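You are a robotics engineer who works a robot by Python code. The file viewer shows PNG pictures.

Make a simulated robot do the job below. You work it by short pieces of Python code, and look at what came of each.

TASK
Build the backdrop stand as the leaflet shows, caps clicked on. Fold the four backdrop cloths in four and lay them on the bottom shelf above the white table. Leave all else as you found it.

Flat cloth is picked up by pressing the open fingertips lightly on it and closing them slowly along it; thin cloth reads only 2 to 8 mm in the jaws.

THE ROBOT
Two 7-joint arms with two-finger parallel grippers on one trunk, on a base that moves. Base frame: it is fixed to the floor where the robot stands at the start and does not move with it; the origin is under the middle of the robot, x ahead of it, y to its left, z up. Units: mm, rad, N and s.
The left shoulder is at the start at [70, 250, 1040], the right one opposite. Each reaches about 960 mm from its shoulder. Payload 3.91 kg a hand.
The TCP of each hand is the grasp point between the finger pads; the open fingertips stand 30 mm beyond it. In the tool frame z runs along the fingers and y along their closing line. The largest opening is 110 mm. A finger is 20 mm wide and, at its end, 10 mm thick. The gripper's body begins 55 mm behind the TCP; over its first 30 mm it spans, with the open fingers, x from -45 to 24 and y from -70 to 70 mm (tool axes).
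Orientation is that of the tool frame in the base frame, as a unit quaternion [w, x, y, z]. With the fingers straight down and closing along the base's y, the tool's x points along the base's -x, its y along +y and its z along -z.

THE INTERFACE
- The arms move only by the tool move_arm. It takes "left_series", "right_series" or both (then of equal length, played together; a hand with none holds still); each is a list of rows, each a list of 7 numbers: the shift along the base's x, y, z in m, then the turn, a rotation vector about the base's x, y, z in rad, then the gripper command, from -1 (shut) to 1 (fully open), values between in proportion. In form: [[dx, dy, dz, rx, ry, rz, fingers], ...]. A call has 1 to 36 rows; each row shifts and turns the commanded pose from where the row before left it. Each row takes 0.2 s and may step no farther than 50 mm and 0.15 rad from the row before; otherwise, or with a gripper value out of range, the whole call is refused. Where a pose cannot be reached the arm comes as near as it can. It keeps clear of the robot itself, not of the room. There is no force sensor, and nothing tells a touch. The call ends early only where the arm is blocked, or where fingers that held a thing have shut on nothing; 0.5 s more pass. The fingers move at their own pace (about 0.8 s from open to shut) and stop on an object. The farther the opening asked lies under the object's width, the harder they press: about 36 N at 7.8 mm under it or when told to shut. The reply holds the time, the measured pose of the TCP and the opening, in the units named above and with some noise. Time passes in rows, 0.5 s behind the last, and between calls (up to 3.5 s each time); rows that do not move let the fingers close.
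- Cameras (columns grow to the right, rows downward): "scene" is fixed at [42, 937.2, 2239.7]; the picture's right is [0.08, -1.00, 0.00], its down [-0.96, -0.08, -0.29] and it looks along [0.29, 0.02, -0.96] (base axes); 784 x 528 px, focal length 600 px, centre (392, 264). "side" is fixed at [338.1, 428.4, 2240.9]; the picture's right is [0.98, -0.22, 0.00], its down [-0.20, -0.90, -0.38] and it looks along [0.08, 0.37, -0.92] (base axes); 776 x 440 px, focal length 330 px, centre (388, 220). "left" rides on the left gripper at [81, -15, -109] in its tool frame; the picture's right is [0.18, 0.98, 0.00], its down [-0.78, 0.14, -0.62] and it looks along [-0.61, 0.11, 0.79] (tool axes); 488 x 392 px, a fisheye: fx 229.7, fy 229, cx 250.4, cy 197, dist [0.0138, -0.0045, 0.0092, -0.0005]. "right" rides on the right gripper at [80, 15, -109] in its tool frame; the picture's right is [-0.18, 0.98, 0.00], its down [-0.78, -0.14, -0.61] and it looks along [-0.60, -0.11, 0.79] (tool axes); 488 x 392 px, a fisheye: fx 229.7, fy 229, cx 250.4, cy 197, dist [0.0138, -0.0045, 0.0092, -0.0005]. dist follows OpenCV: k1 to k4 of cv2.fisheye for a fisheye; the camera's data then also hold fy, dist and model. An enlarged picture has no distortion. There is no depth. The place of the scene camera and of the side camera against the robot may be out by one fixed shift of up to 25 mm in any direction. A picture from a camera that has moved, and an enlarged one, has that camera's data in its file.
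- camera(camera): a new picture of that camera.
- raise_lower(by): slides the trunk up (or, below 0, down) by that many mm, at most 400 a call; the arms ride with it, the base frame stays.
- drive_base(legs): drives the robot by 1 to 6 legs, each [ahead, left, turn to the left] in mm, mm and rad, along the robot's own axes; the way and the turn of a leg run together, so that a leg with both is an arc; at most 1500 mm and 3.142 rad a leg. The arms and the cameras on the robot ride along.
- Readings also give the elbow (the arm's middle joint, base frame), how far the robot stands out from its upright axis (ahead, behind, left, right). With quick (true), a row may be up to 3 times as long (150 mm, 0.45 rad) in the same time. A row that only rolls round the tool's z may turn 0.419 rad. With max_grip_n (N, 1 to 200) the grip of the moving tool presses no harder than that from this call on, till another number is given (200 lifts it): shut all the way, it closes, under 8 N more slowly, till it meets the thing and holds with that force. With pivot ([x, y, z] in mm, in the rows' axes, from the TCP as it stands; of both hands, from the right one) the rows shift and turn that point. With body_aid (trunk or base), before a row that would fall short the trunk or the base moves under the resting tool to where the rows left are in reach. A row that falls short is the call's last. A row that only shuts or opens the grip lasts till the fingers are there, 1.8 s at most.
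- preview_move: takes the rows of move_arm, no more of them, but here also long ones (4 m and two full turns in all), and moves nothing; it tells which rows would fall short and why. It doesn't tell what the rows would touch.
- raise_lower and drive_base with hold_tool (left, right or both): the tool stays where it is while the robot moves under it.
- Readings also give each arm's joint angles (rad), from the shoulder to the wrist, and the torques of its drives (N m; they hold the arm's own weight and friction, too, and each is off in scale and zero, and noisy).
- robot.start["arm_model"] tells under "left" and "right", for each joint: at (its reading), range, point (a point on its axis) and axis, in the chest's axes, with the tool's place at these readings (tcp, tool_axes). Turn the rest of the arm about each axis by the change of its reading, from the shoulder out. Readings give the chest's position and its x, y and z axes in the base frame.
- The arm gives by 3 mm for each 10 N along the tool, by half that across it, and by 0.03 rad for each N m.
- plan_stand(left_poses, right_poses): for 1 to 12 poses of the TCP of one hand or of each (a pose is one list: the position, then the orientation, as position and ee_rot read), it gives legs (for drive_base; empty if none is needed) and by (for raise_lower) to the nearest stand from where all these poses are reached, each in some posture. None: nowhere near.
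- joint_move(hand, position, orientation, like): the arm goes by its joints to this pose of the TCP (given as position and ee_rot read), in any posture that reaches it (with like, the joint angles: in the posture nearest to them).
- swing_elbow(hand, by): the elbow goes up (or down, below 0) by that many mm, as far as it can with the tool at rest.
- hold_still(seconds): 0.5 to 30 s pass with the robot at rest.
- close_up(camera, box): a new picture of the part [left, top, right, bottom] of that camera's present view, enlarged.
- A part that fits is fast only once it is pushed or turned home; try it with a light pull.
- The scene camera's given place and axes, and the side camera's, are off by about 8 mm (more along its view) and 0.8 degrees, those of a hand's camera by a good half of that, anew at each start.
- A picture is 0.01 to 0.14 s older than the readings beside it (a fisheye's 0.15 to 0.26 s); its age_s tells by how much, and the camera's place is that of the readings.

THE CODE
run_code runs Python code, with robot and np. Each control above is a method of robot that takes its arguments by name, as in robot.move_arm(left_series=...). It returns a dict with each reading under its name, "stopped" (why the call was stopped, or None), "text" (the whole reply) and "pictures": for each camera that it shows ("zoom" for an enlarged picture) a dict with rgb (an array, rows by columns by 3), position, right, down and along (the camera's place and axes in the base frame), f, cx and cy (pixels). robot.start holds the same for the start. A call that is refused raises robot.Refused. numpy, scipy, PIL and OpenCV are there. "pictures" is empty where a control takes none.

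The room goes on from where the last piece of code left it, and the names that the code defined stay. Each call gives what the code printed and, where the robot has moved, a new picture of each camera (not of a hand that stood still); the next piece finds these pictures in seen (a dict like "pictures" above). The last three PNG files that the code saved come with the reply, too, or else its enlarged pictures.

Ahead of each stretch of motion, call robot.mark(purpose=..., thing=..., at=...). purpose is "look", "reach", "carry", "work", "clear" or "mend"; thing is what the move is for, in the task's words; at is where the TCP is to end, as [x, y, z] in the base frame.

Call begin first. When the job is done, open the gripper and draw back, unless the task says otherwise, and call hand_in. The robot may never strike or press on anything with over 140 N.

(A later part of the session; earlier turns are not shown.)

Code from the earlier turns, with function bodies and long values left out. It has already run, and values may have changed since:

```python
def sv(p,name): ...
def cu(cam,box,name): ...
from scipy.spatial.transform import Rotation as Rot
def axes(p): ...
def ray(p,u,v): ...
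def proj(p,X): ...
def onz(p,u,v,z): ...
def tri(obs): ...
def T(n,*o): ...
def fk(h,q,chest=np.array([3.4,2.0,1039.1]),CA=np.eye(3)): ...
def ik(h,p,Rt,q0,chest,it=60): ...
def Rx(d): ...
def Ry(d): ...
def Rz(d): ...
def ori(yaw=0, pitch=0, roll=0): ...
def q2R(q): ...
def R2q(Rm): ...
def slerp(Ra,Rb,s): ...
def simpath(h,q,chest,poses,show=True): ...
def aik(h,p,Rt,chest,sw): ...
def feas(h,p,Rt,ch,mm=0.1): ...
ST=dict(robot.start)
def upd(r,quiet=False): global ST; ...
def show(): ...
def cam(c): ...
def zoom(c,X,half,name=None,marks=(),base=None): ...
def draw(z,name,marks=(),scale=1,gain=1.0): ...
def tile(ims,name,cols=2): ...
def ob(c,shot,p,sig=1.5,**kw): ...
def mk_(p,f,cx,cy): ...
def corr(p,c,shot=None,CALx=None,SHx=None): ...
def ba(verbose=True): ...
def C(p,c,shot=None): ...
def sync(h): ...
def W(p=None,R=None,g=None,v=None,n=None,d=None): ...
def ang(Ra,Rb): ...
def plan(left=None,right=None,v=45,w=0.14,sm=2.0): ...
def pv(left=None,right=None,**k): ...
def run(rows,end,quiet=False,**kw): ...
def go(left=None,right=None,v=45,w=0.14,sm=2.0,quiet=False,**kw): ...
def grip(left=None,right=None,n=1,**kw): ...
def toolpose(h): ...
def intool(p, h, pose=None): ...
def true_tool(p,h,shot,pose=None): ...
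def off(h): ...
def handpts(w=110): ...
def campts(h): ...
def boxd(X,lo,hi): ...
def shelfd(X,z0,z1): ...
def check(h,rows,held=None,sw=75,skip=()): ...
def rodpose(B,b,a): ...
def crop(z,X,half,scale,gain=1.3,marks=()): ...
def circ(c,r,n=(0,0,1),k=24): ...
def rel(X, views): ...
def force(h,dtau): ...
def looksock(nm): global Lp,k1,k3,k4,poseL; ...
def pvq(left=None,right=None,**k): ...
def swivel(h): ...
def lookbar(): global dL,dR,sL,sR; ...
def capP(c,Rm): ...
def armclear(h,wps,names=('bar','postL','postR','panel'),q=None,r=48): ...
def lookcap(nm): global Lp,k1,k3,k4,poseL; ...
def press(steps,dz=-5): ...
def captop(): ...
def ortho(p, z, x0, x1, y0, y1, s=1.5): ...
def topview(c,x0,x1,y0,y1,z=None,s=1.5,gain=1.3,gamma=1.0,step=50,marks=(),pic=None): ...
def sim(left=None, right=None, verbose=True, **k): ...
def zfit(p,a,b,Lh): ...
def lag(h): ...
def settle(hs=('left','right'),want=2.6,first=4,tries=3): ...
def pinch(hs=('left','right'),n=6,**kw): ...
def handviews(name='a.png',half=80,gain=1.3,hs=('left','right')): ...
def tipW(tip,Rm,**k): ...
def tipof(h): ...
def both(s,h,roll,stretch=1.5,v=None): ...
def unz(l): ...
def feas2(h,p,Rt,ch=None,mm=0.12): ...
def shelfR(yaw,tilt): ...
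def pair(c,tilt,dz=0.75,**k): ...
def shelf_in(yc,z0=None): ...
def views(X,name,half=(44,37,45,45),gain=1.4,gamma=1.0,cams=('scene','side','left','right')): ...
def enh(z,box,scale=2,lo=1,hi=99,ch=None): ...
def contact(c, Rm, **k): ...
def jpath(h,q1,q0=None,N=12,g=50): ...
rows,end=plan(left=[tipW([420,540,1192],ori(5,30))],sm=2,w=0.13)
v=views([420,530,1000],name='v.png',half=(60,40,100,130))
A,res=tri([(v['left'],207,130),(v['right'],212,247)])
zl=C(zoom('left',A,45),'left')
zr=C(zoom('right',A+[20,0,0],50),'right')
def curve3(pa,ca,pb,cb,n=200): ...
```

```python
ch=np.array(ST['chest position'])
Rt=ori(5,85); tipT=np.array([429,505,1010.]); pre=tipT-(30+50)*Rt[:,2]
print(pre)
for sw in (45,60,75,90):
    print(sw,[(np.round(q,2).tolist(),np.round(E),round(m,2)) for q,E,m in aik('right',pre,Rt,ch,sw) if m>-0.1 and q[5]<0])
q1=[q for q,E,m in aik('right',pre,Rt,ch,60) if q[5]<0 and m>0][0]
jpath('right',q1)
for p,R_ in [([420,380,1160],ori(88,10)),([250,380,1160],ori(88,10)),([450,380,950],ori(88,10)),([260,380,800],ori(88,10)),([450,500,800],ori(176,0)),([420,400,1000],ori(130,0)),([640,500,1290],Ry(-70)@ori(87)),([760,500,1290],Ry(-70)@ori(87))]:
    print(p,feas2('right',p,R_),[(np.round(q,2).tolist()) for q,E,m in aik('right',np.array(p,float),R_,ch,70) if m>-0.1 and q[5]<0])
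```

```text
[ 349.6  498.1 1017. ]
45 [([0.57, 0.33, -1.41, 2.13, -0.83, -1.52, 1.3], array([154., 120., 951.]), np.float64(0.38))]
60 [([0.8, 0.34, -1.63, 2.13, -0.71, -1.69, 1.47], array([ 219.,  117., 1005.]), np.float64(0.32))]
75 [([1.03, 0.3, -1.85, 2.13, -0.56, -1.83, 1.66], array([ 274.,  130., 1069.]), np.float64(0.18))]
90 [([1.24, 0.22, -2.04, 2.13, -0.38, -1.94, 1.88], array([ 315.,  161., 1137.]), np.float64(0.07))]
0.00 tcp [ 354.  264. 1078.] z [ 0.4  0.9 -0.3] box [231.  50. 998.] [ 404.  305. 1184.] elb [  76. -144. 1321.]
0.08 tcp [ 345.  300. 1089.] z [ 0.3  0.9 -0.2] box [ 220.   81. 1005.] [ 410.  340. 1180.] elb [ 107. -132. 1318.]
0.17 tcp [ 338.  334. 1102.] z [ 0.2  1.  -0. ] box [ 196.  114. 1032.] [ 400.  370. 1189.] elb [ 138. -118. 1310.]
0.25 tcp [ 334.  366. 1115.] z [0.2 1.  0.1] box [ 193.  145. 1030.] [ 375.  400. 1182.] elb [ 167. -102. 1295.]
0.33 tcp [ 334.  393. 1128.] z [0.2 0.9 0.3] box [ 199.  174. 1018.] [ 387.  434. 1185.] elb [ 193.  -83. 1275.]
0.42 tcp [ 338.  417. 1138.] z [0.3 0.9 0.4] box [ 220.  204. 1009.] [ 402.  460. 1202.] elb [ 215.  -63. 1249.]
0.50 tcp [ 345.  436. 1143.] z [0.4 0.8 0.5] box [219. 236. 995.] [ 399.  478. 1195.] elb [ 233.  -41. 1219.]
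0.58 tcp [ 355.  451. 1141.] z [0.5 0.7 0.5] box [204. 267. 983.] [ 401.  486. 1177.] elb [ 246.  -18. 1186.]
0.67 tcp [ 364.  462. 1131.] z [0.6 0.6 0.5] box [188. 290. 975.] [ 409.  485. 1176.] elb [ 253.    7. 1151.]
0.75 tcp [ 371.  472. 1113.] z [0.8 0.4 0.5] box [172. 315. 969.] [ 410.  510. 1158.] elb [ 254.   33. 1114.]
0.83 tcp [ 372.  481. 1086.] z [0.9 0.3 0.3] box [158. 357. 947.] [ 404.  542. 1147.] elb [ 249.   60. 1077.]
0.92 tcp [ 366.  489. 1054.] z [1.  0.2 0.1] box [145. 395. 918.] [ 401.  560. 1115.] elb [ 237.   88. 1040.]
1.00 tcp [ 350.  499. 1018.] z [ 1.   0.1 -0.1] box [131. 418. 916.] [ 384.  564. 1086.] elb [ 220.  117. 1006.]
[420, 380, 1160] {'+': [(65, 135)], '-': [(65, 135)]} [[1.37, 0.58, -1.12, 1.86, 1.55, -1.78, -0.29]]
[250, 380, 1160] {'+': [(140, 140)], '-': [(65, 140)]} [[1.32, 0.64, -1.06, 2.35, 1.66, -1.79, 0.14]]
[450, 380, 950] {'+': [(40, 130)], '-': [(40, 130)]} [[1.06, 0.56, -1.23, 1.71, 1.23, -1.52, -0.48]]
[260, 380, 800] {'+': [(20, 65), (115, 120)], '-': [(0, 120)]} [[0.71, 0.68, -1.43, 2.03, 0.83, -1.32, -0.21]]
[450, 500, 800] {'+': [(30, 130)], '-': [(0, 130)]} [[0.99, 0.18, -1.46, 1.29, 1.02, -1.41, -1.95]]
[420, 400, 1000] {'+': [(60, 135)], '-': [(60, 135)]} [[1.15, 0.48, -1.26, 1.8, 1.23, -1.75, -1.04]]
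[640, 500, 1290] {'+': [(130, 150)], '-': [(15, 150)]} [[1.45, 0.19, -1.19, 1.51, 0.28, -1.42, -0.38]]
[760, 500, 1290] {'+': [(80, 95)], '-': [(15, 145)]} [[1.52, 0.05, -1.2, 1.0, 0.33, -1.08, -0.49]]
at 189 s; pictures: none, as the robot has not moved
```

```python
def R2q(Rm):
    x,y,z,w=Rot.from_matrix(Rm).as_quat(); return [float(w),float(x),float(y),float(z)]
pre=tipT-(30+68)*Rt[:,2]
q1=[q for q,E,m in aik('right',pre,Rt,ch,60) if q[5]<0 and m>0][0]; print(pre,q1)
robot.mark(purpose='reach',thing='red backdrop cloth',at=[float(x) for x in tipT-30*Rt[:,2]])
r=robot.joint_move(hand='right',position=[float(x) for x in pre],orientation=R2q(Rt),like=[float(x) for x in q1]); upd(r); sync('right')
zl=C(zoom('left',[415,510,1005],50),'left'); zr=C(zoom('right',[418,513,1005],70),'right')
tile([enh(zl,[0,0,488,488],1.5),enh(zr,[0,0,488,488],1.5)],'a.png')
```

```text
[ 331.7  496.5 1018.5] [ 0.8  0.3 -1.7  2.2 -0.7 -1.7  1.5]
left [ 405.9  541.  1218.4] w 1.9 q [2.2, 0.43, -1.93, 2.06, 1.51, -1.29, 1.7] elb [ 248.1  884.  1488.1]
right [ 331.3  496.1 1018.9] w 49.7 q [0.9, 0.33, -1.77, 2.18, -0.68, -1.81, 1.54] elb [ 243.  124. 1033.]
t 194.2 base [-123.8, 482.6, -0.003] chest [-121.8, 484.7, 1274.3]
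at 194 s; pictures: scene, right, side, a.png
```

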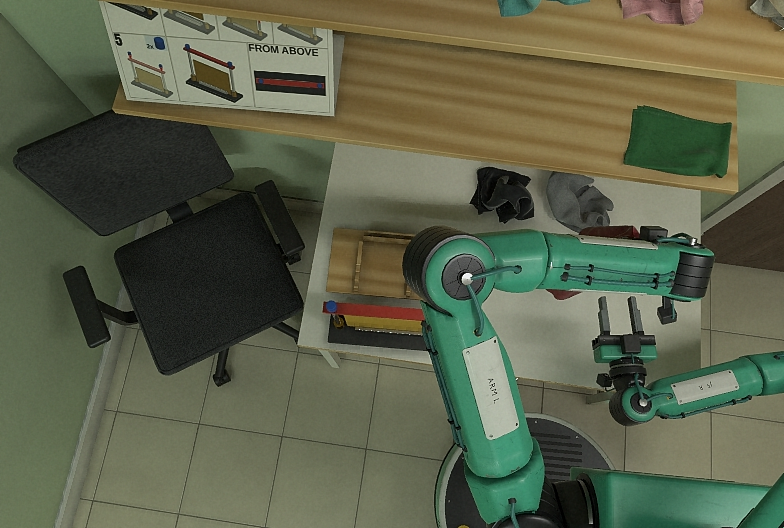

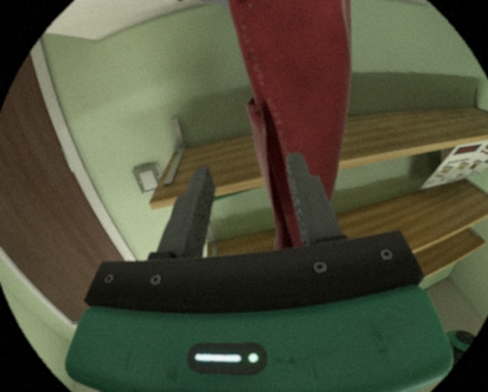

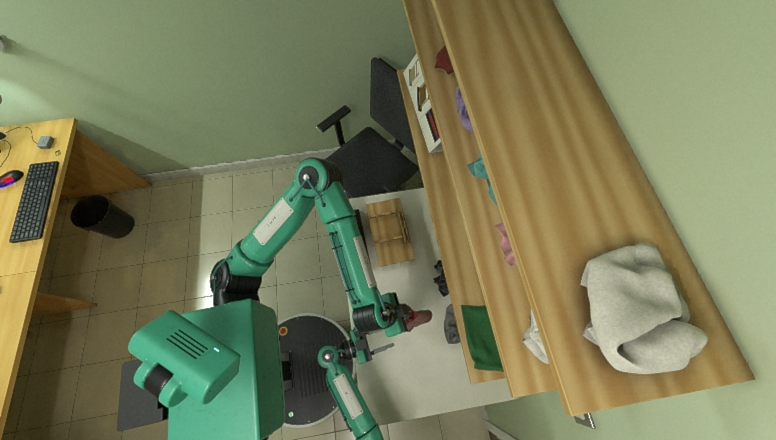

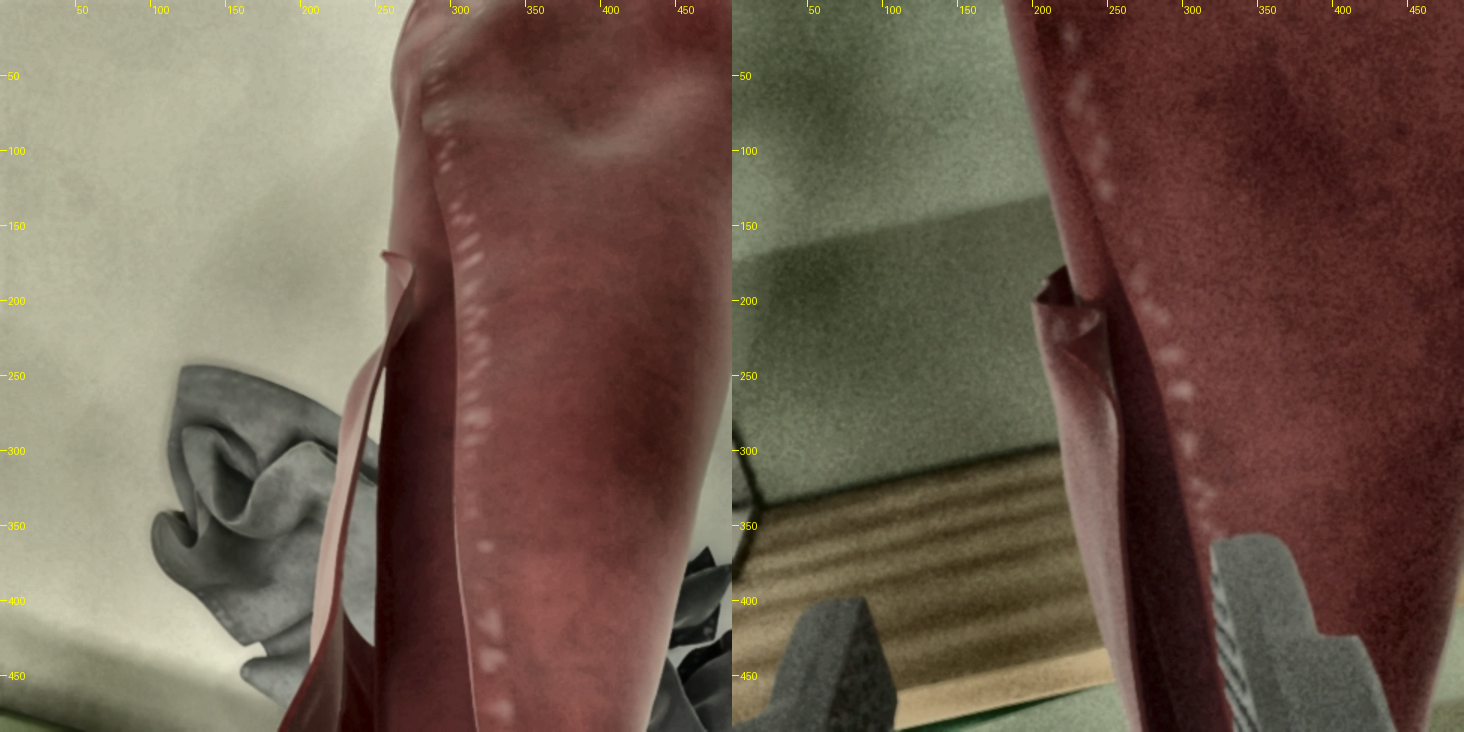

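```python
zl=C(zoom('left',[415,510,1005],50),'left'); zr=C(zoom('right',[418,513,1005],70),'right')
tile([enh(zl,[150,100,400,350],3),enh(zr,[150,130,400,380],3)],'a.png')
def onx(p,u,v,x):
    o,d=ray(p,u,v); return o+d*(x-o[0])/d[0]
for nm,uv in [('Atip',(215,205)),('Aedge',(249,210)),('Aedge',(256,280)),('Aedge',(260,400)),('B',(258,190)),('B',(280,250)),('B',(303,330))]:
    print(nm,np.round(onx(zr,*uv,416),1))
p,Rm=toolpose('right')
for s in(-1,1):
    print('pad corner',s,[np.round(proj(zr,p+Rm@np.array([x,s*24.85,30]))) for x in (5,8,10)])
```

```text
Atip [416.  505.3 980.8]
Aedge [416.  514.3 983.8]
Aedge [ 416.   513.6 1003.1]
Aedge [ 416.   509.5 1041.4]
B [416.  517.5 979.2]
B [416.  521.5 996. ]
B [ 416.   525.7 1020.9]
pad corner -1 [array([121., 409.]), array([117., 398.]), array([115., 390.])]
pad corner 1 [array([334., 377.]), array([333., 365.]), array([333., 357.])]
at 194 s; pictures: a.png
```

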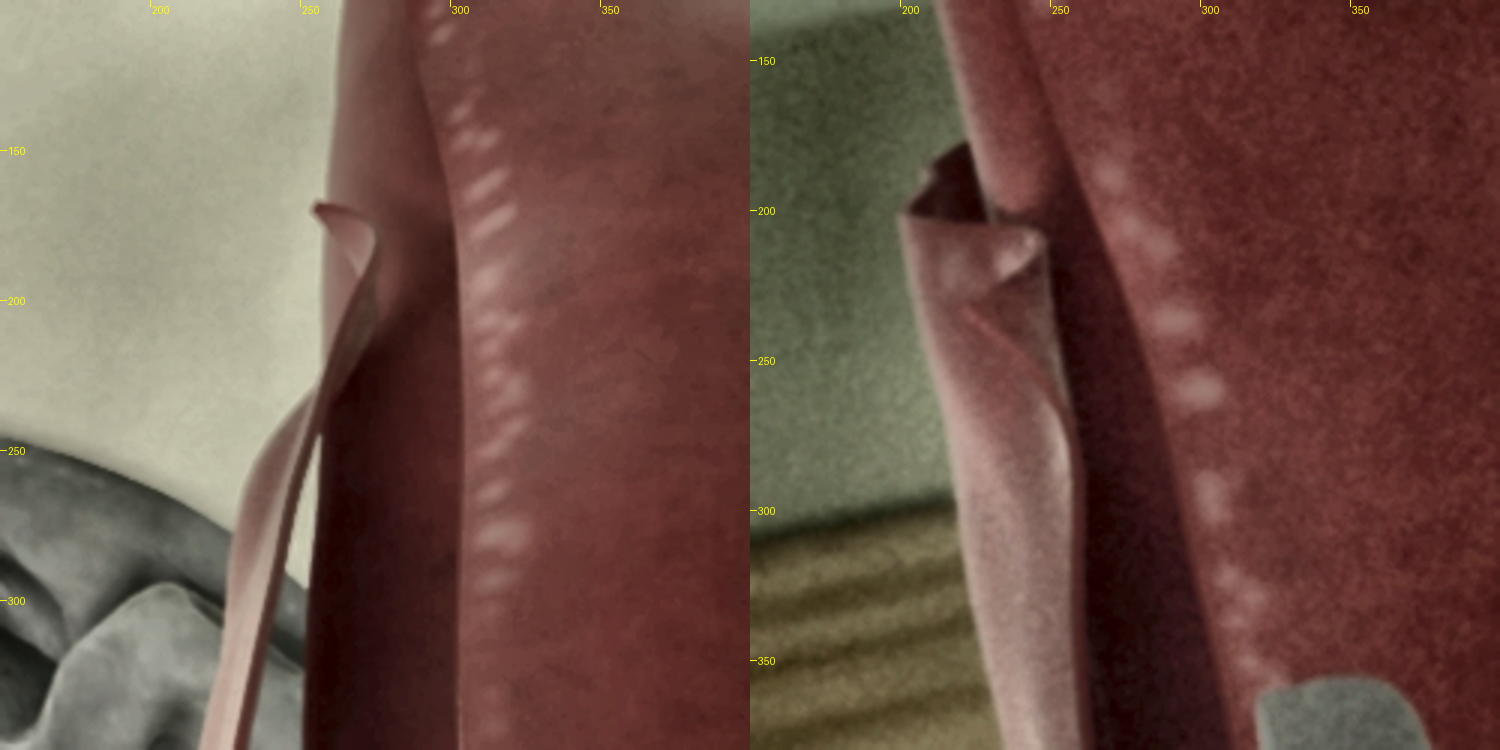

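```python
Rt=ori(5,85)
go(right=[tipW([403,503,1036],Rt,g=22,n=3)],sm=1)
zl=C(zoom('left',[410,510,1030],50),'left'); zr=C(zoom('right',[412,513,1025],60),'right')
tile([enh(zl,[0,0,488,488],1.5),enh(zr,[0,0,488,488],1.5)],'a.png')
```

```text
right [ 374.2  500.3 1038.5] err [ 1.  -0.1 -0.1] rot(mrad) [-0.6  3.3 -0.9] w 21.8 q [0.96, 0.34, -1.69, 2.13, -0.58, -1.74, 1.54] elb [ 256.   120.9 1052. ] t 195.4
at 195 s; pictures: scene, right, side, a.png
```

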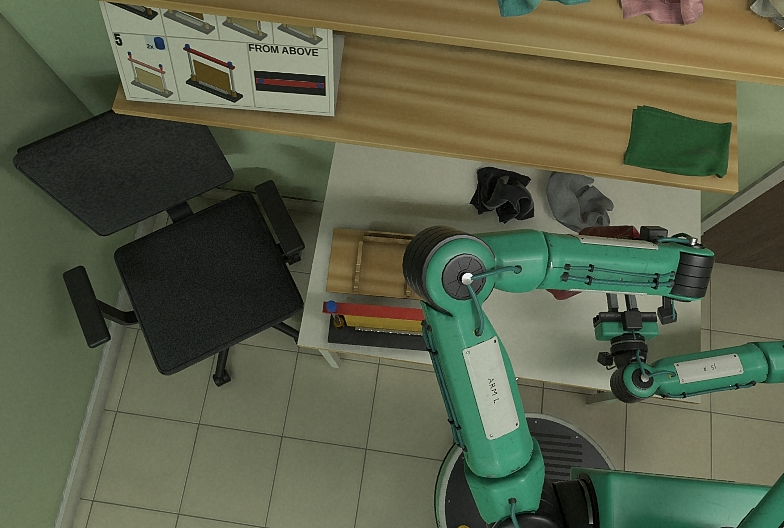

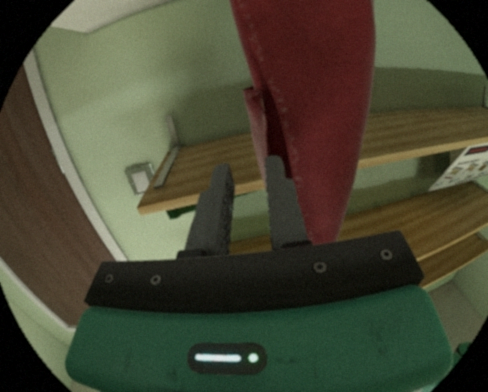

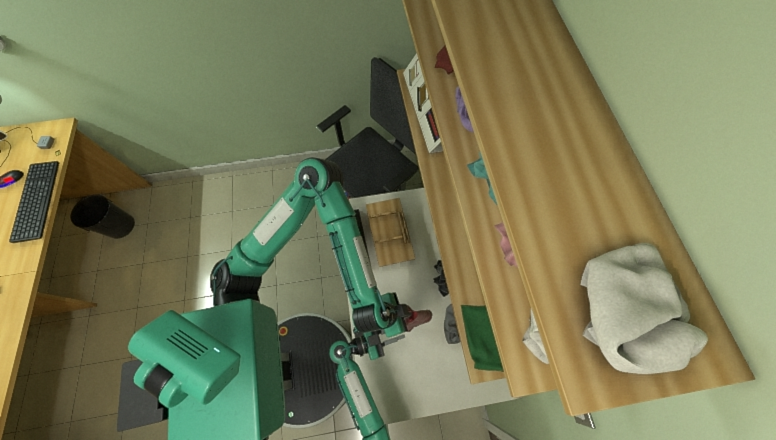

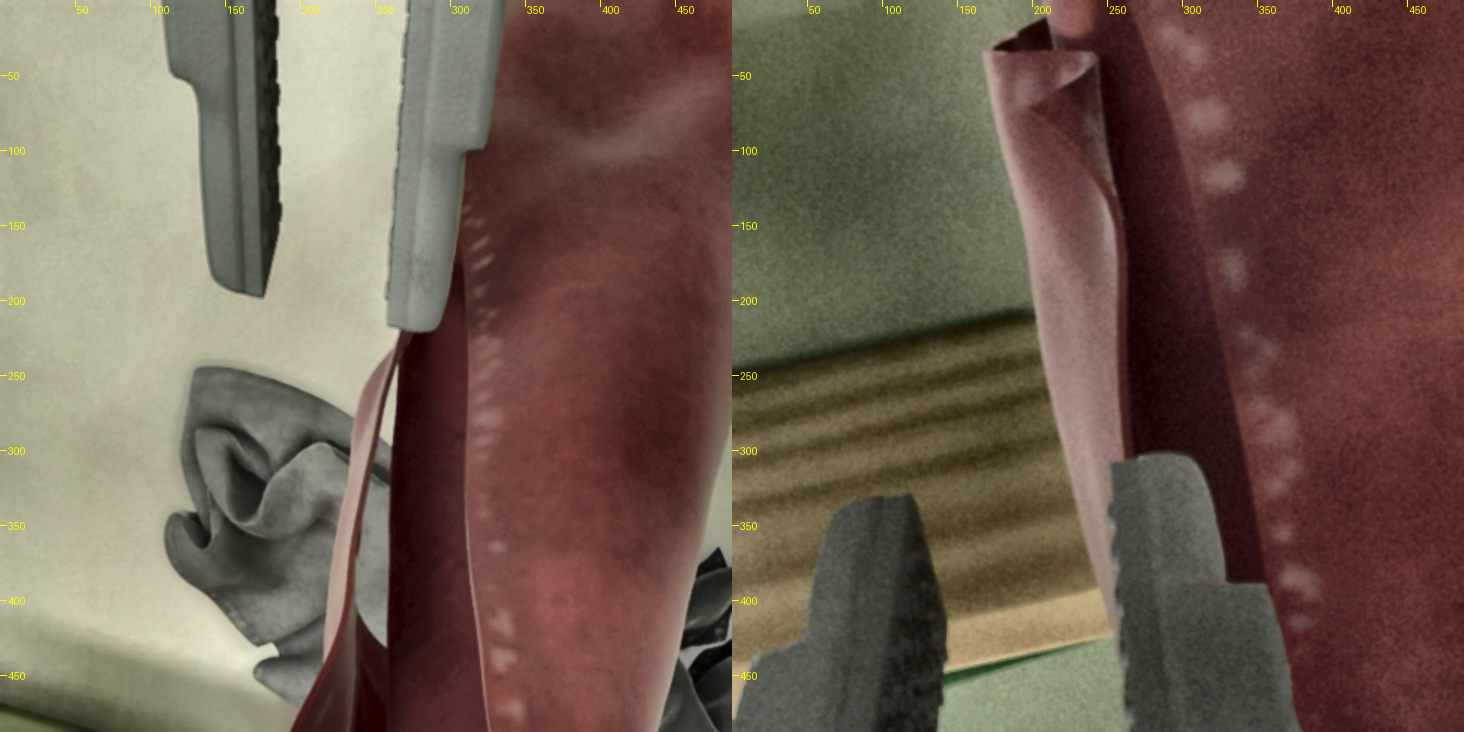

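```python
print('left cam pad top', onz(zl,258,217,1046), 'finger back',onz(zl,295,217,1046))
print('right cam pad bottom', onx(zr,252,307,403), 'back',onx(zr,318,307,403))
hA=curve3(zl,[(268,225),(258,255),(250,285),(243,320),(238,360)],zr,[(243,40),(252,110),(260,160),(263,230),(266,300),(275,450)])
hB=curve3(zl,[(308,200),(311,250),(311,290),(310,340)],zr,[(270,20),(300,110),(322,210),(343,320),(360,420)])
for uv in [(243,40),(252,110),(260,160),(263,230),(266,300)]: print('A',np.round(onx(zr,*uv,416),1))
for uv in [(270,20),(300,110),(322,210),(343,320)]: print('B',np.round(onx(zr,*uv,416),1))
print('tipA',tri([(zr,200,70),(zl,260,170)]))
```

```text
left cam pad top [ 400.8  513.2 1046. ] finger back [ 397.8  523.5 1046. ]
right cam pad bottom [ 403.   510.  1026.4] back [ 403.   521.8 1028.7]
(268, 225) [ 422.   516.3 1008.3] [0.0, 0.0] 65
(258, 255) [ 422.3  514.8 1025.2] [0.0, 0.0] 107
(250, 285) [ 424.5  514.  1037.6] [0.0, 0.0] 133
(243, 320) [ 429.3  513.7 1048. ] [0.0, 0.0] 150
(238, 360) [ 438.9  514.3 1053.8] [0.0, 0.0] 152
(308, 200) [ 394.   525.9 1043.6] [0.2, 0.2] 188
(311, 250) [ 402.6  528.6 1050.1] [1.2, 1.2] 191
(311, 290) [ 410.2  530.5 1055.2] [1.7, 1.7] 192
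(310, 340) [ 420.2  532.8 1062.3] [2.2, 2.2] 194
A [416.  515.9 984.7]
A [416.  515.8 995.8]
A [ 416.   516.1 1004.4]
A [ 416.   514.9 1017.1]
A [ 416.   513.6 1031. ]
B [416.  520.7 982.6]
B [416.  524.1 997.4]
B [ 416.   526.2 1015.5]
B [ 416.   528.3 1038.3]
tipA (array([417.7, 509.3, 988.1]), [1.2, 1.2])
at 195 s; pictures: none, as the robot has not moved
```

```python
go(right=[tipW([409,508,1036],Rt,n=1),tipW([427,509,1034],Rt,v=15)],sm=0.5)
zl=C(zoom('left',[420,510,1030],45),'left'); zr=C(zoom('right',[422,513,1020],60),'right')
tile([enh(zl,[0,0,488,488],1.5),enh(zr,[0,0,488,488],1.5)],'a.png')
```

```text
right [ 398.4  506.9 1036.9] err [1.2 0.5 0.3] rot(mrad) [-0.6  1.9 -0.8] w 21.8 q [0.98, 0.33, -1.67, 2.07, -0.55, -1.68, 1.56] elb [ 261.9  123.9 1057.9] t 196.5
at 196 s; pictures: scene, right, side, a.png
```

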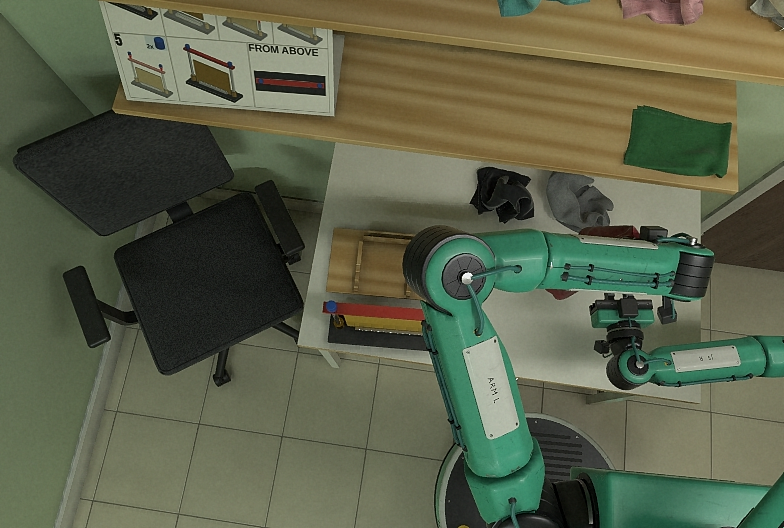

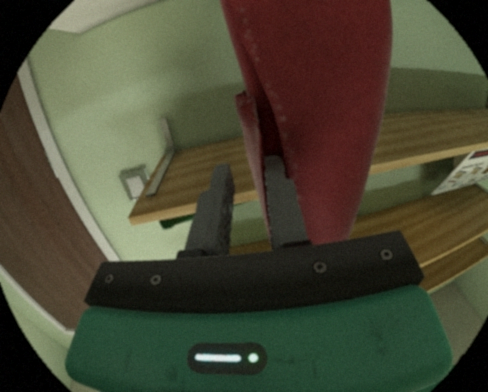

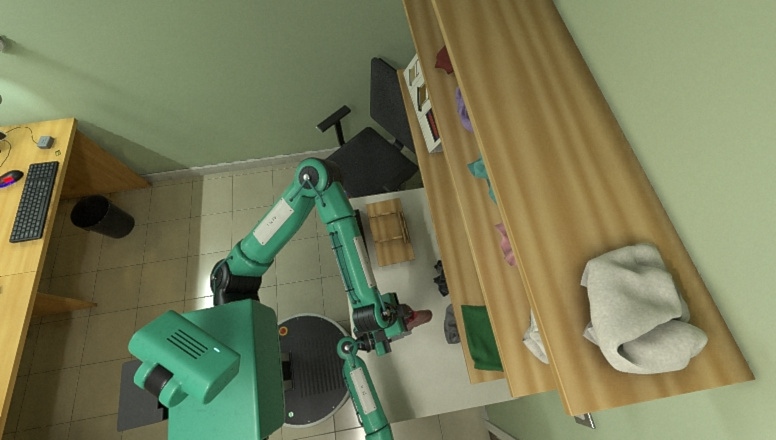

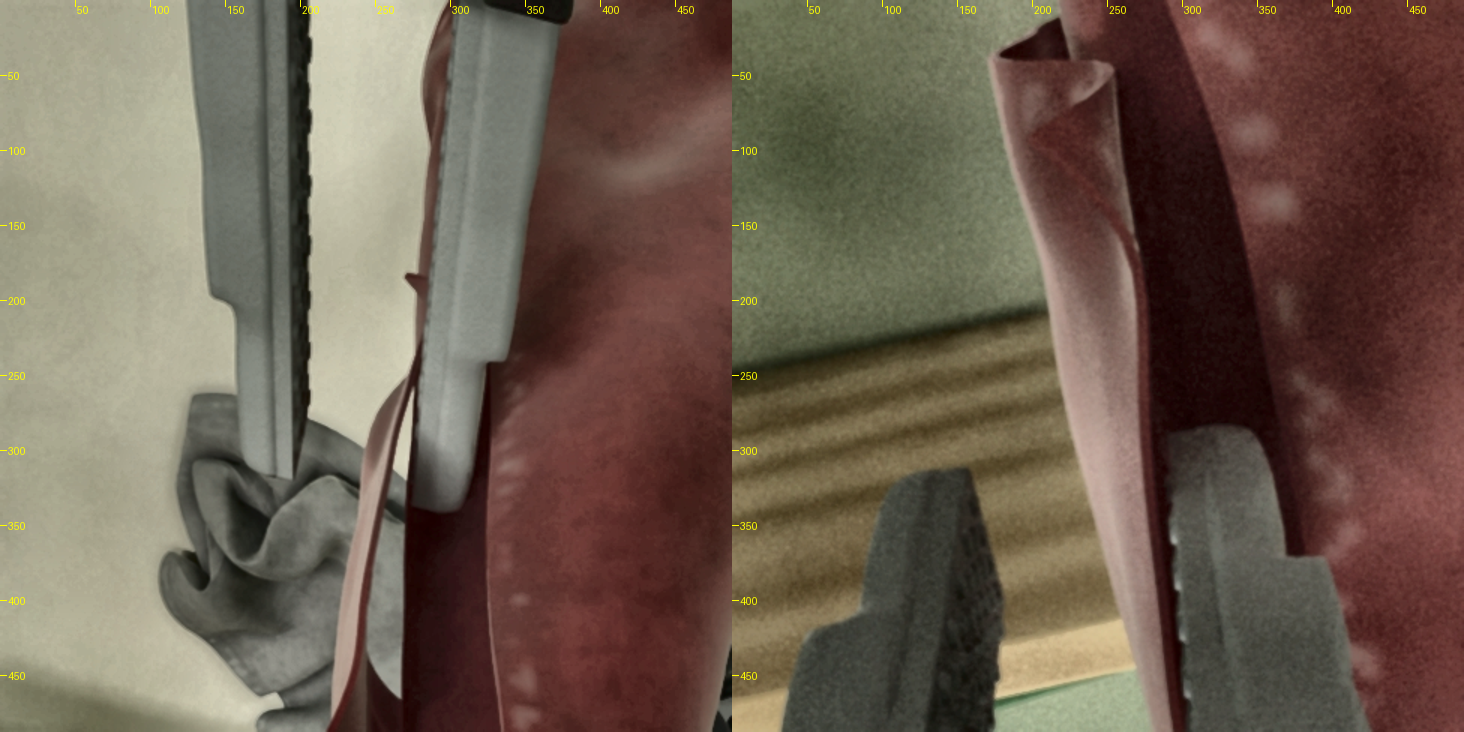

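```python
go(right=[tipW([429,504,1026],Rt,v=12),tipW([439,503,1001],Rt,v=15)],sm=0.5)
zl=C(zoom('left',[425,508,1000],45),'left'); zr=C(zoom('right',[428,510,1000],60),'right')
tile([enh(zl,[0,0,488,488],1.5),enh(zr,[0,0,488,488],1.5)],'a.png')
```

```text
right [ 410.   500.9 1003.8] err [0.8 0.5 0.2] rot(mrad) [-0.6  1.9 -0.8] w 21.8 q [0.95, 0.35, -1.7, 2.0, -0.58, -1.62, 1.62] elb [ 254.1  116.8 1050.2] t 197.7
at 198 s; pictures: scene, right, side, a.png
```

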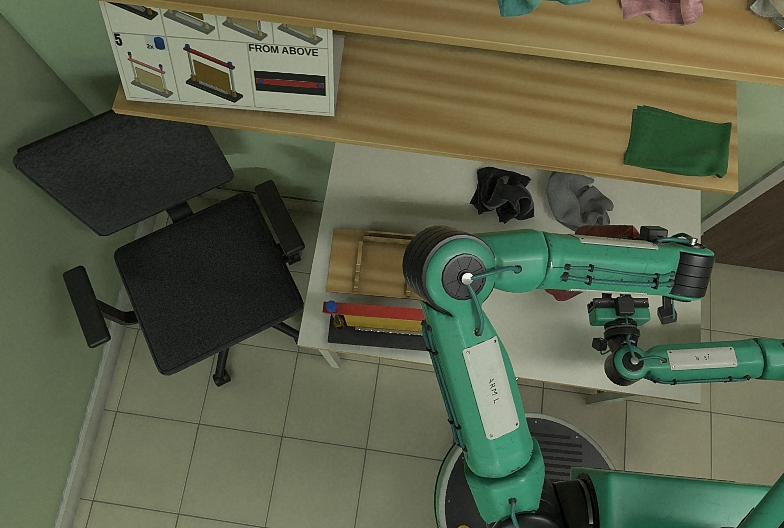

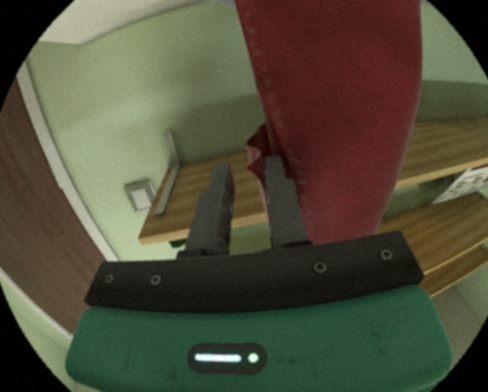

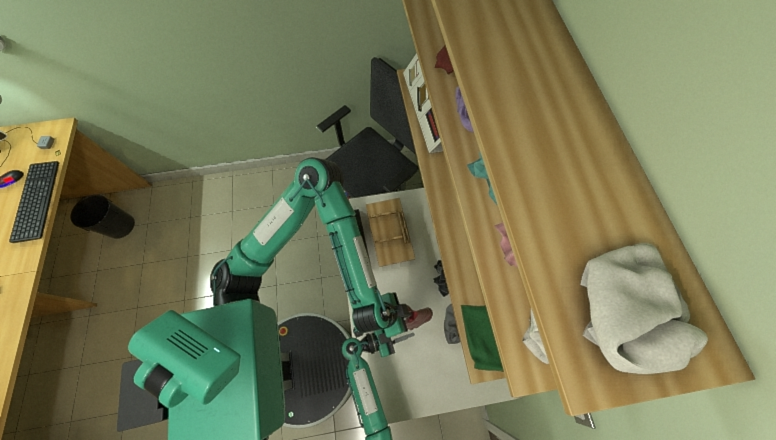

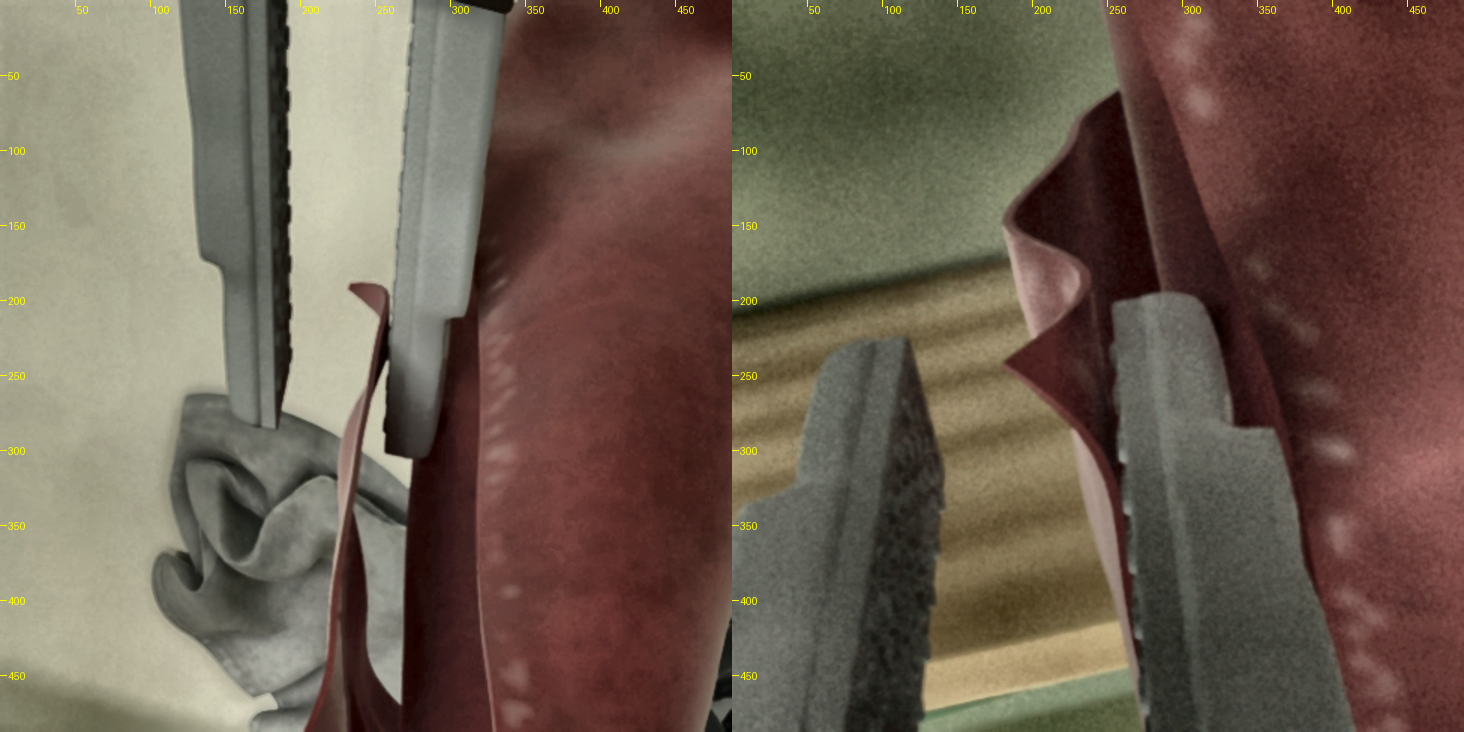

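```python
go(right=[W(g=0,n=3),W(n=1)],sm=0)
L=[tipW([385,572,1188],ori(-42,30)),tipW([320,590,1175],ori(-90,30))]
Rr=[tipW([392,428,1075],ori(47,55)),tipW([320,385,1172],ori(90,18))]
rows,end,ok=sim(L,Rr,sm=2)
zr=C(zoom('right',tipof('right'),60),'right'); zl=C(zoom('left',tipof('right'),45),'left')
tile([enh(zl,[0,0,488,488],1.2),enh(zr,[0,0,488,488],1.2)],'a.png')
```

```text
right [ 409.3  501.  1003. ] err [ 0.1  0.6 -0.6] rot(mrad) [-0.5  0.5 -0.9] w 1.9 q [0.95, 0.35, -1.7, 2.0, -0.59, -1.62, 1.62] elb [ 253.   117.  1049.9] t 199.5
16 rows; ik err 0.000 limit (0.17, 'right', 4, 6) {}
   every row is in reach
   left [1.97, 0.94, -1.76, 2.2, 2.03, -1.05, -0.39] [ 179.9 1042.9 1371.3]
   right [2.11, 0.77, -1.87, 2.16, 2.02, -1.14, -0.29] [ 205.7  -32.9 1422.6]
at 201 s; pictures: scene, right, side, a.png
```

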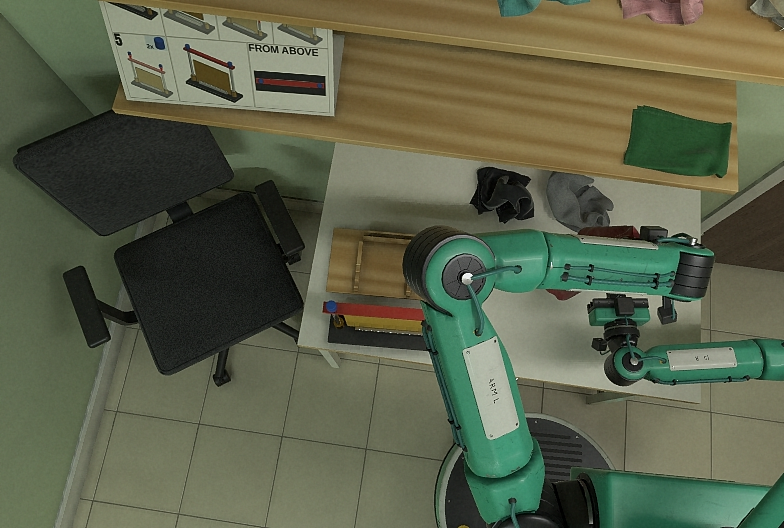

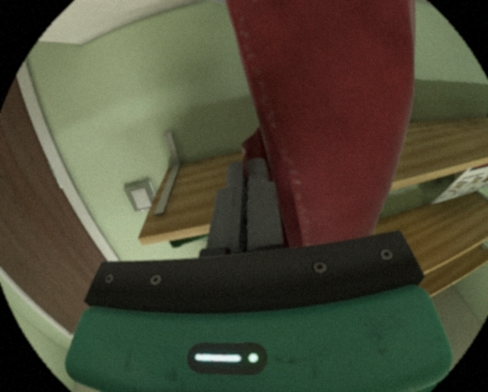

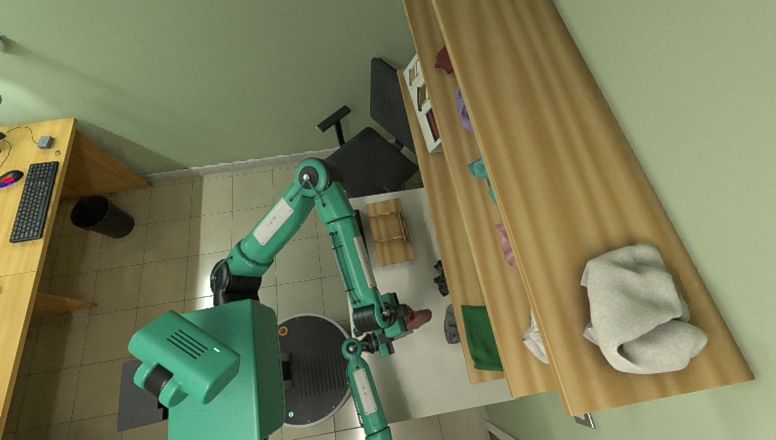

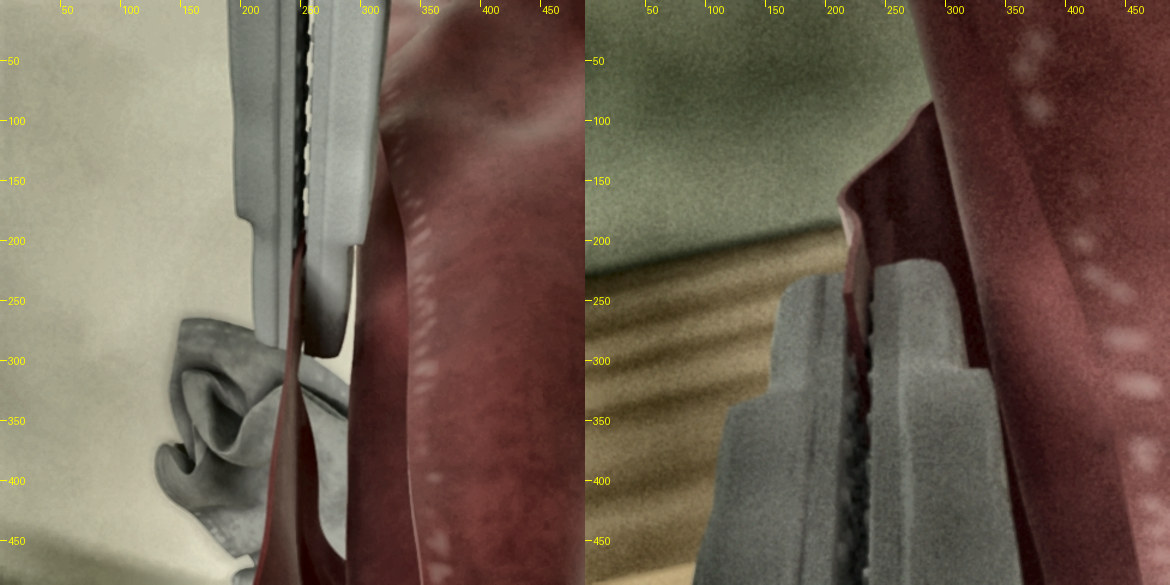

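```python
robot.mark(purpose='work',thing='red backdrop cloth',at=[320,376,1200])
run(rows,end)
v=views([320,490,1000],name='v.png',half=(90,60,170,170))
```

```text
left [ 321.4  606.3 1201.4] err [1.4 1.3 0.4] rot(mrad) [-2.7  2.7 -0.7] w 1.9 q [1.96, 0.94, -1.74, 2.2, 2.03, -1.06, -0.38] elb [ 179.  1045.1 1366. ] t 204.9
right [ 320.5  376.1 1200.5] err [ 0.5  0.4 -0. ] rot(mrad) [-1.8  2.6  1.8] w 1.9 q [2.09, 0.78, -1.84, 2.16, 2.02, -1.16, -0.28] elb [ 204.1  -33.8 1417. ] t 204.9
at 207 s; pictures: scene, right, left, side, v.png
```

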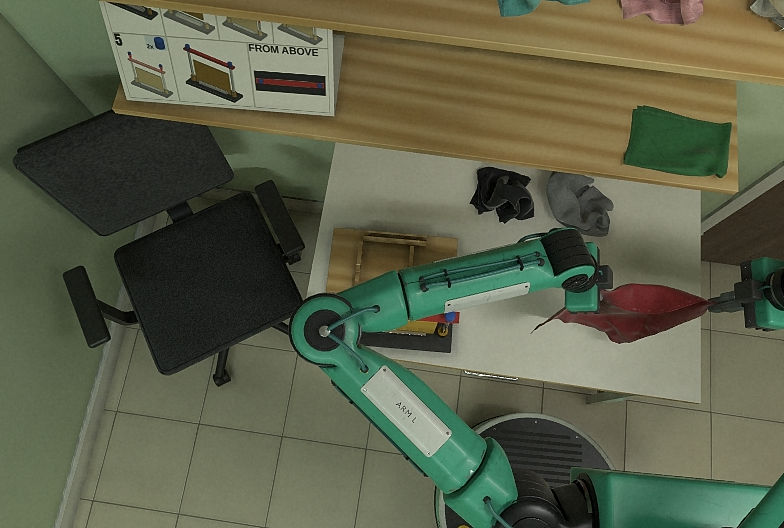

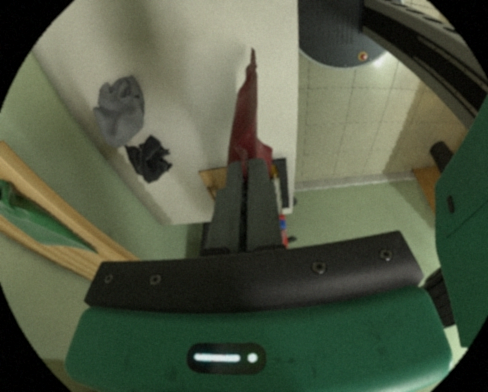

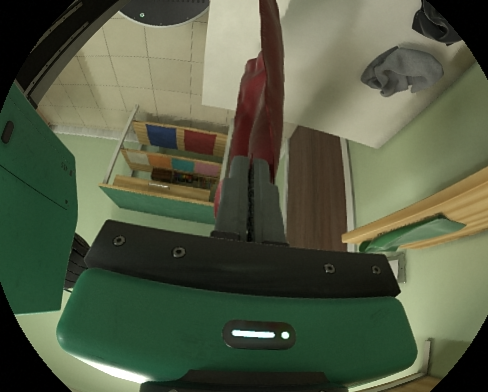

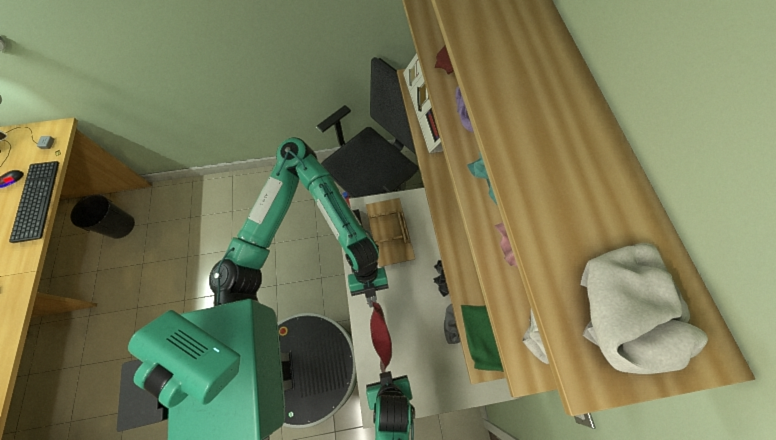

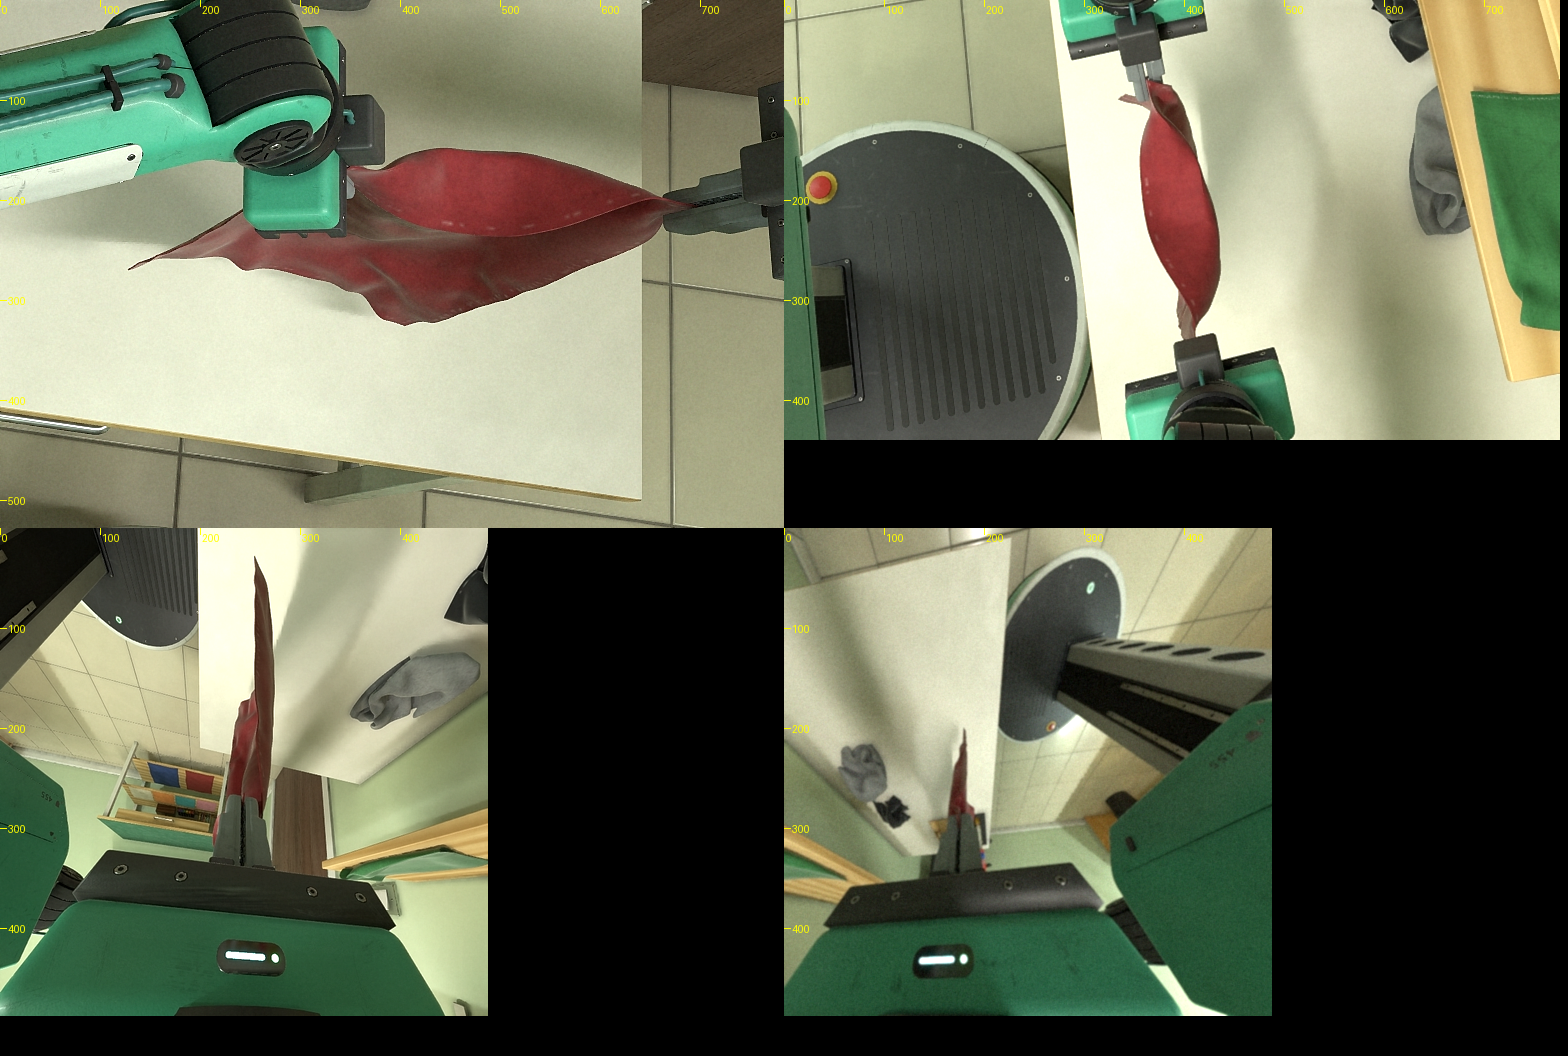

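```python
hem=curve3(v['scene'],[(378,192),(400,210),(440,228),(500,235),(560,227),(610,212),(660,198)],v['side'],[(368,100),(362,125),(357,160),(359,200),(366,235),(385,275),(412,322)])
print(np.linalg.norm(np.diff(hem,axis=0),axis=1).sum())
print('B',tri([(v['scene'],128,269),(v['side'],335,98),(v['left'],255,29)]))
print('C',tri([(v['scene'],375,308),(v['right'],181,202)]),tri([(v['scene'],404,324),(v['right'],181,202)]),tri([(v['scene'],375,308),(v['left'],243,174)]))
zs=C(zoom('scene',[320,490,1000],60),'scene'); enh(zs,[0,0,784,528],1.6).save('a.png')
```

```text
(378, 192) [ 314.1  568.8 1179.5] [0.1, 0.1] 16
(400, 210) [ 306.6  551.4 1168.4] [0.1, 0.1] 37
(440, 228) [ 299.4  524.4 1161.1] [0.0, 0.0] 67
(500, 235) [ 297.1  489.5 1165.6] [0.0, 0.0] 104
(560, 227) [ 303.2  456.6 1174.5] [0.1, 0.1] 140
(610, 212) [ 310.7  434.1 1191.7] [0.0, 0.0] 166
(660, 198) [ 320.5  406.9 1197.9] [0.1, 0.1] 199
179.616123629669
B (array([298.7, 646.5, 880.7]), [18.5, 19.4, 0.9])
C (array([310.8, 435.3, 798.8]), [6.5, 6.5]) (array([303. , 423.6, 824.7]), [2.0, 2.0]) (array([310.6, 449.5, 836. ]), [1.0, 1.0])
at 207 s; pictures: a.png
```

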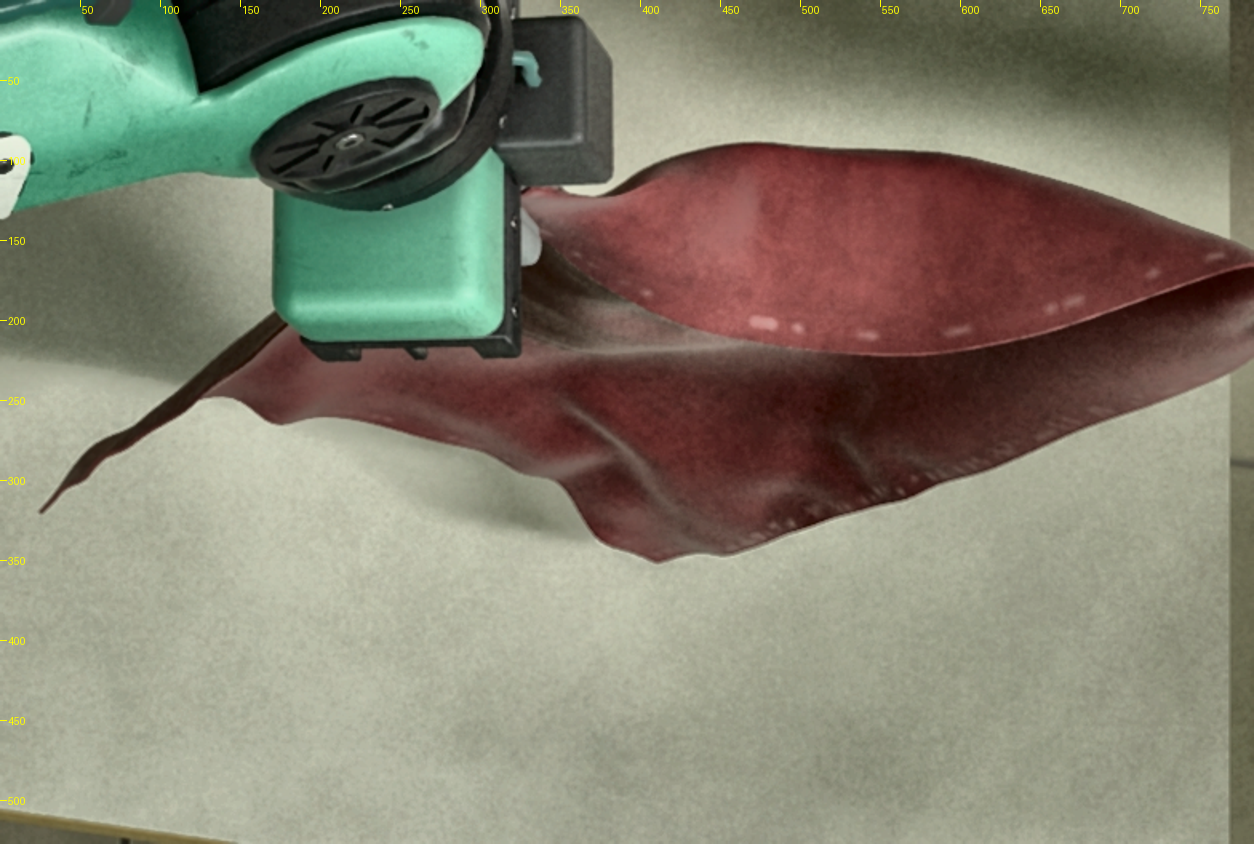

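```python
rows,end,ok=sim([tipW([315,598,1172],ori(-90,42))],[tipW([315,376,1174],ori(90,6))],sm=1)
if ok: run(rows,end)
v=views([320,490,1000],name='v.png',half=(70,50,170,120))
```

```text
3 rows; ik err 0.000 limit (0.28, 'left', 4, 2) {}
   every row is in reach
   left [1.85, 1.07, -1.71, 2.23, 2.09, -0.92, -0.54] [ 146.  1074.8 1330.6]
   right [2.15, 0.67, -1.88, 2.14, 2.01, -1.3, -0.22] [ 220.3   -1.  1447.2]
left [ 315.8  619.3 1194.4] err [0.8 1.2 0.1] rot(mrad) [ 2.8 -3.5  2.8] w 1.9 q [1.87, 1.08, -1.72, 2.24, 2.09, -0.92, -0.52] elb [ 144.  1077.  1333.1] t 208.2
right [ 316.3  373.  1203.9] err [1.3 0.1 0.1] rot(mrad) [ 1.3  4.3 -1.2] w 1.9 q [2.15, 0.68, -1.87, 2.14, 2.01, -1.31, -0.22] elb [ 217.    -2.2 1446.1] t 208.2
at 210 s; pictures: scene, right, left, side, v.png
```

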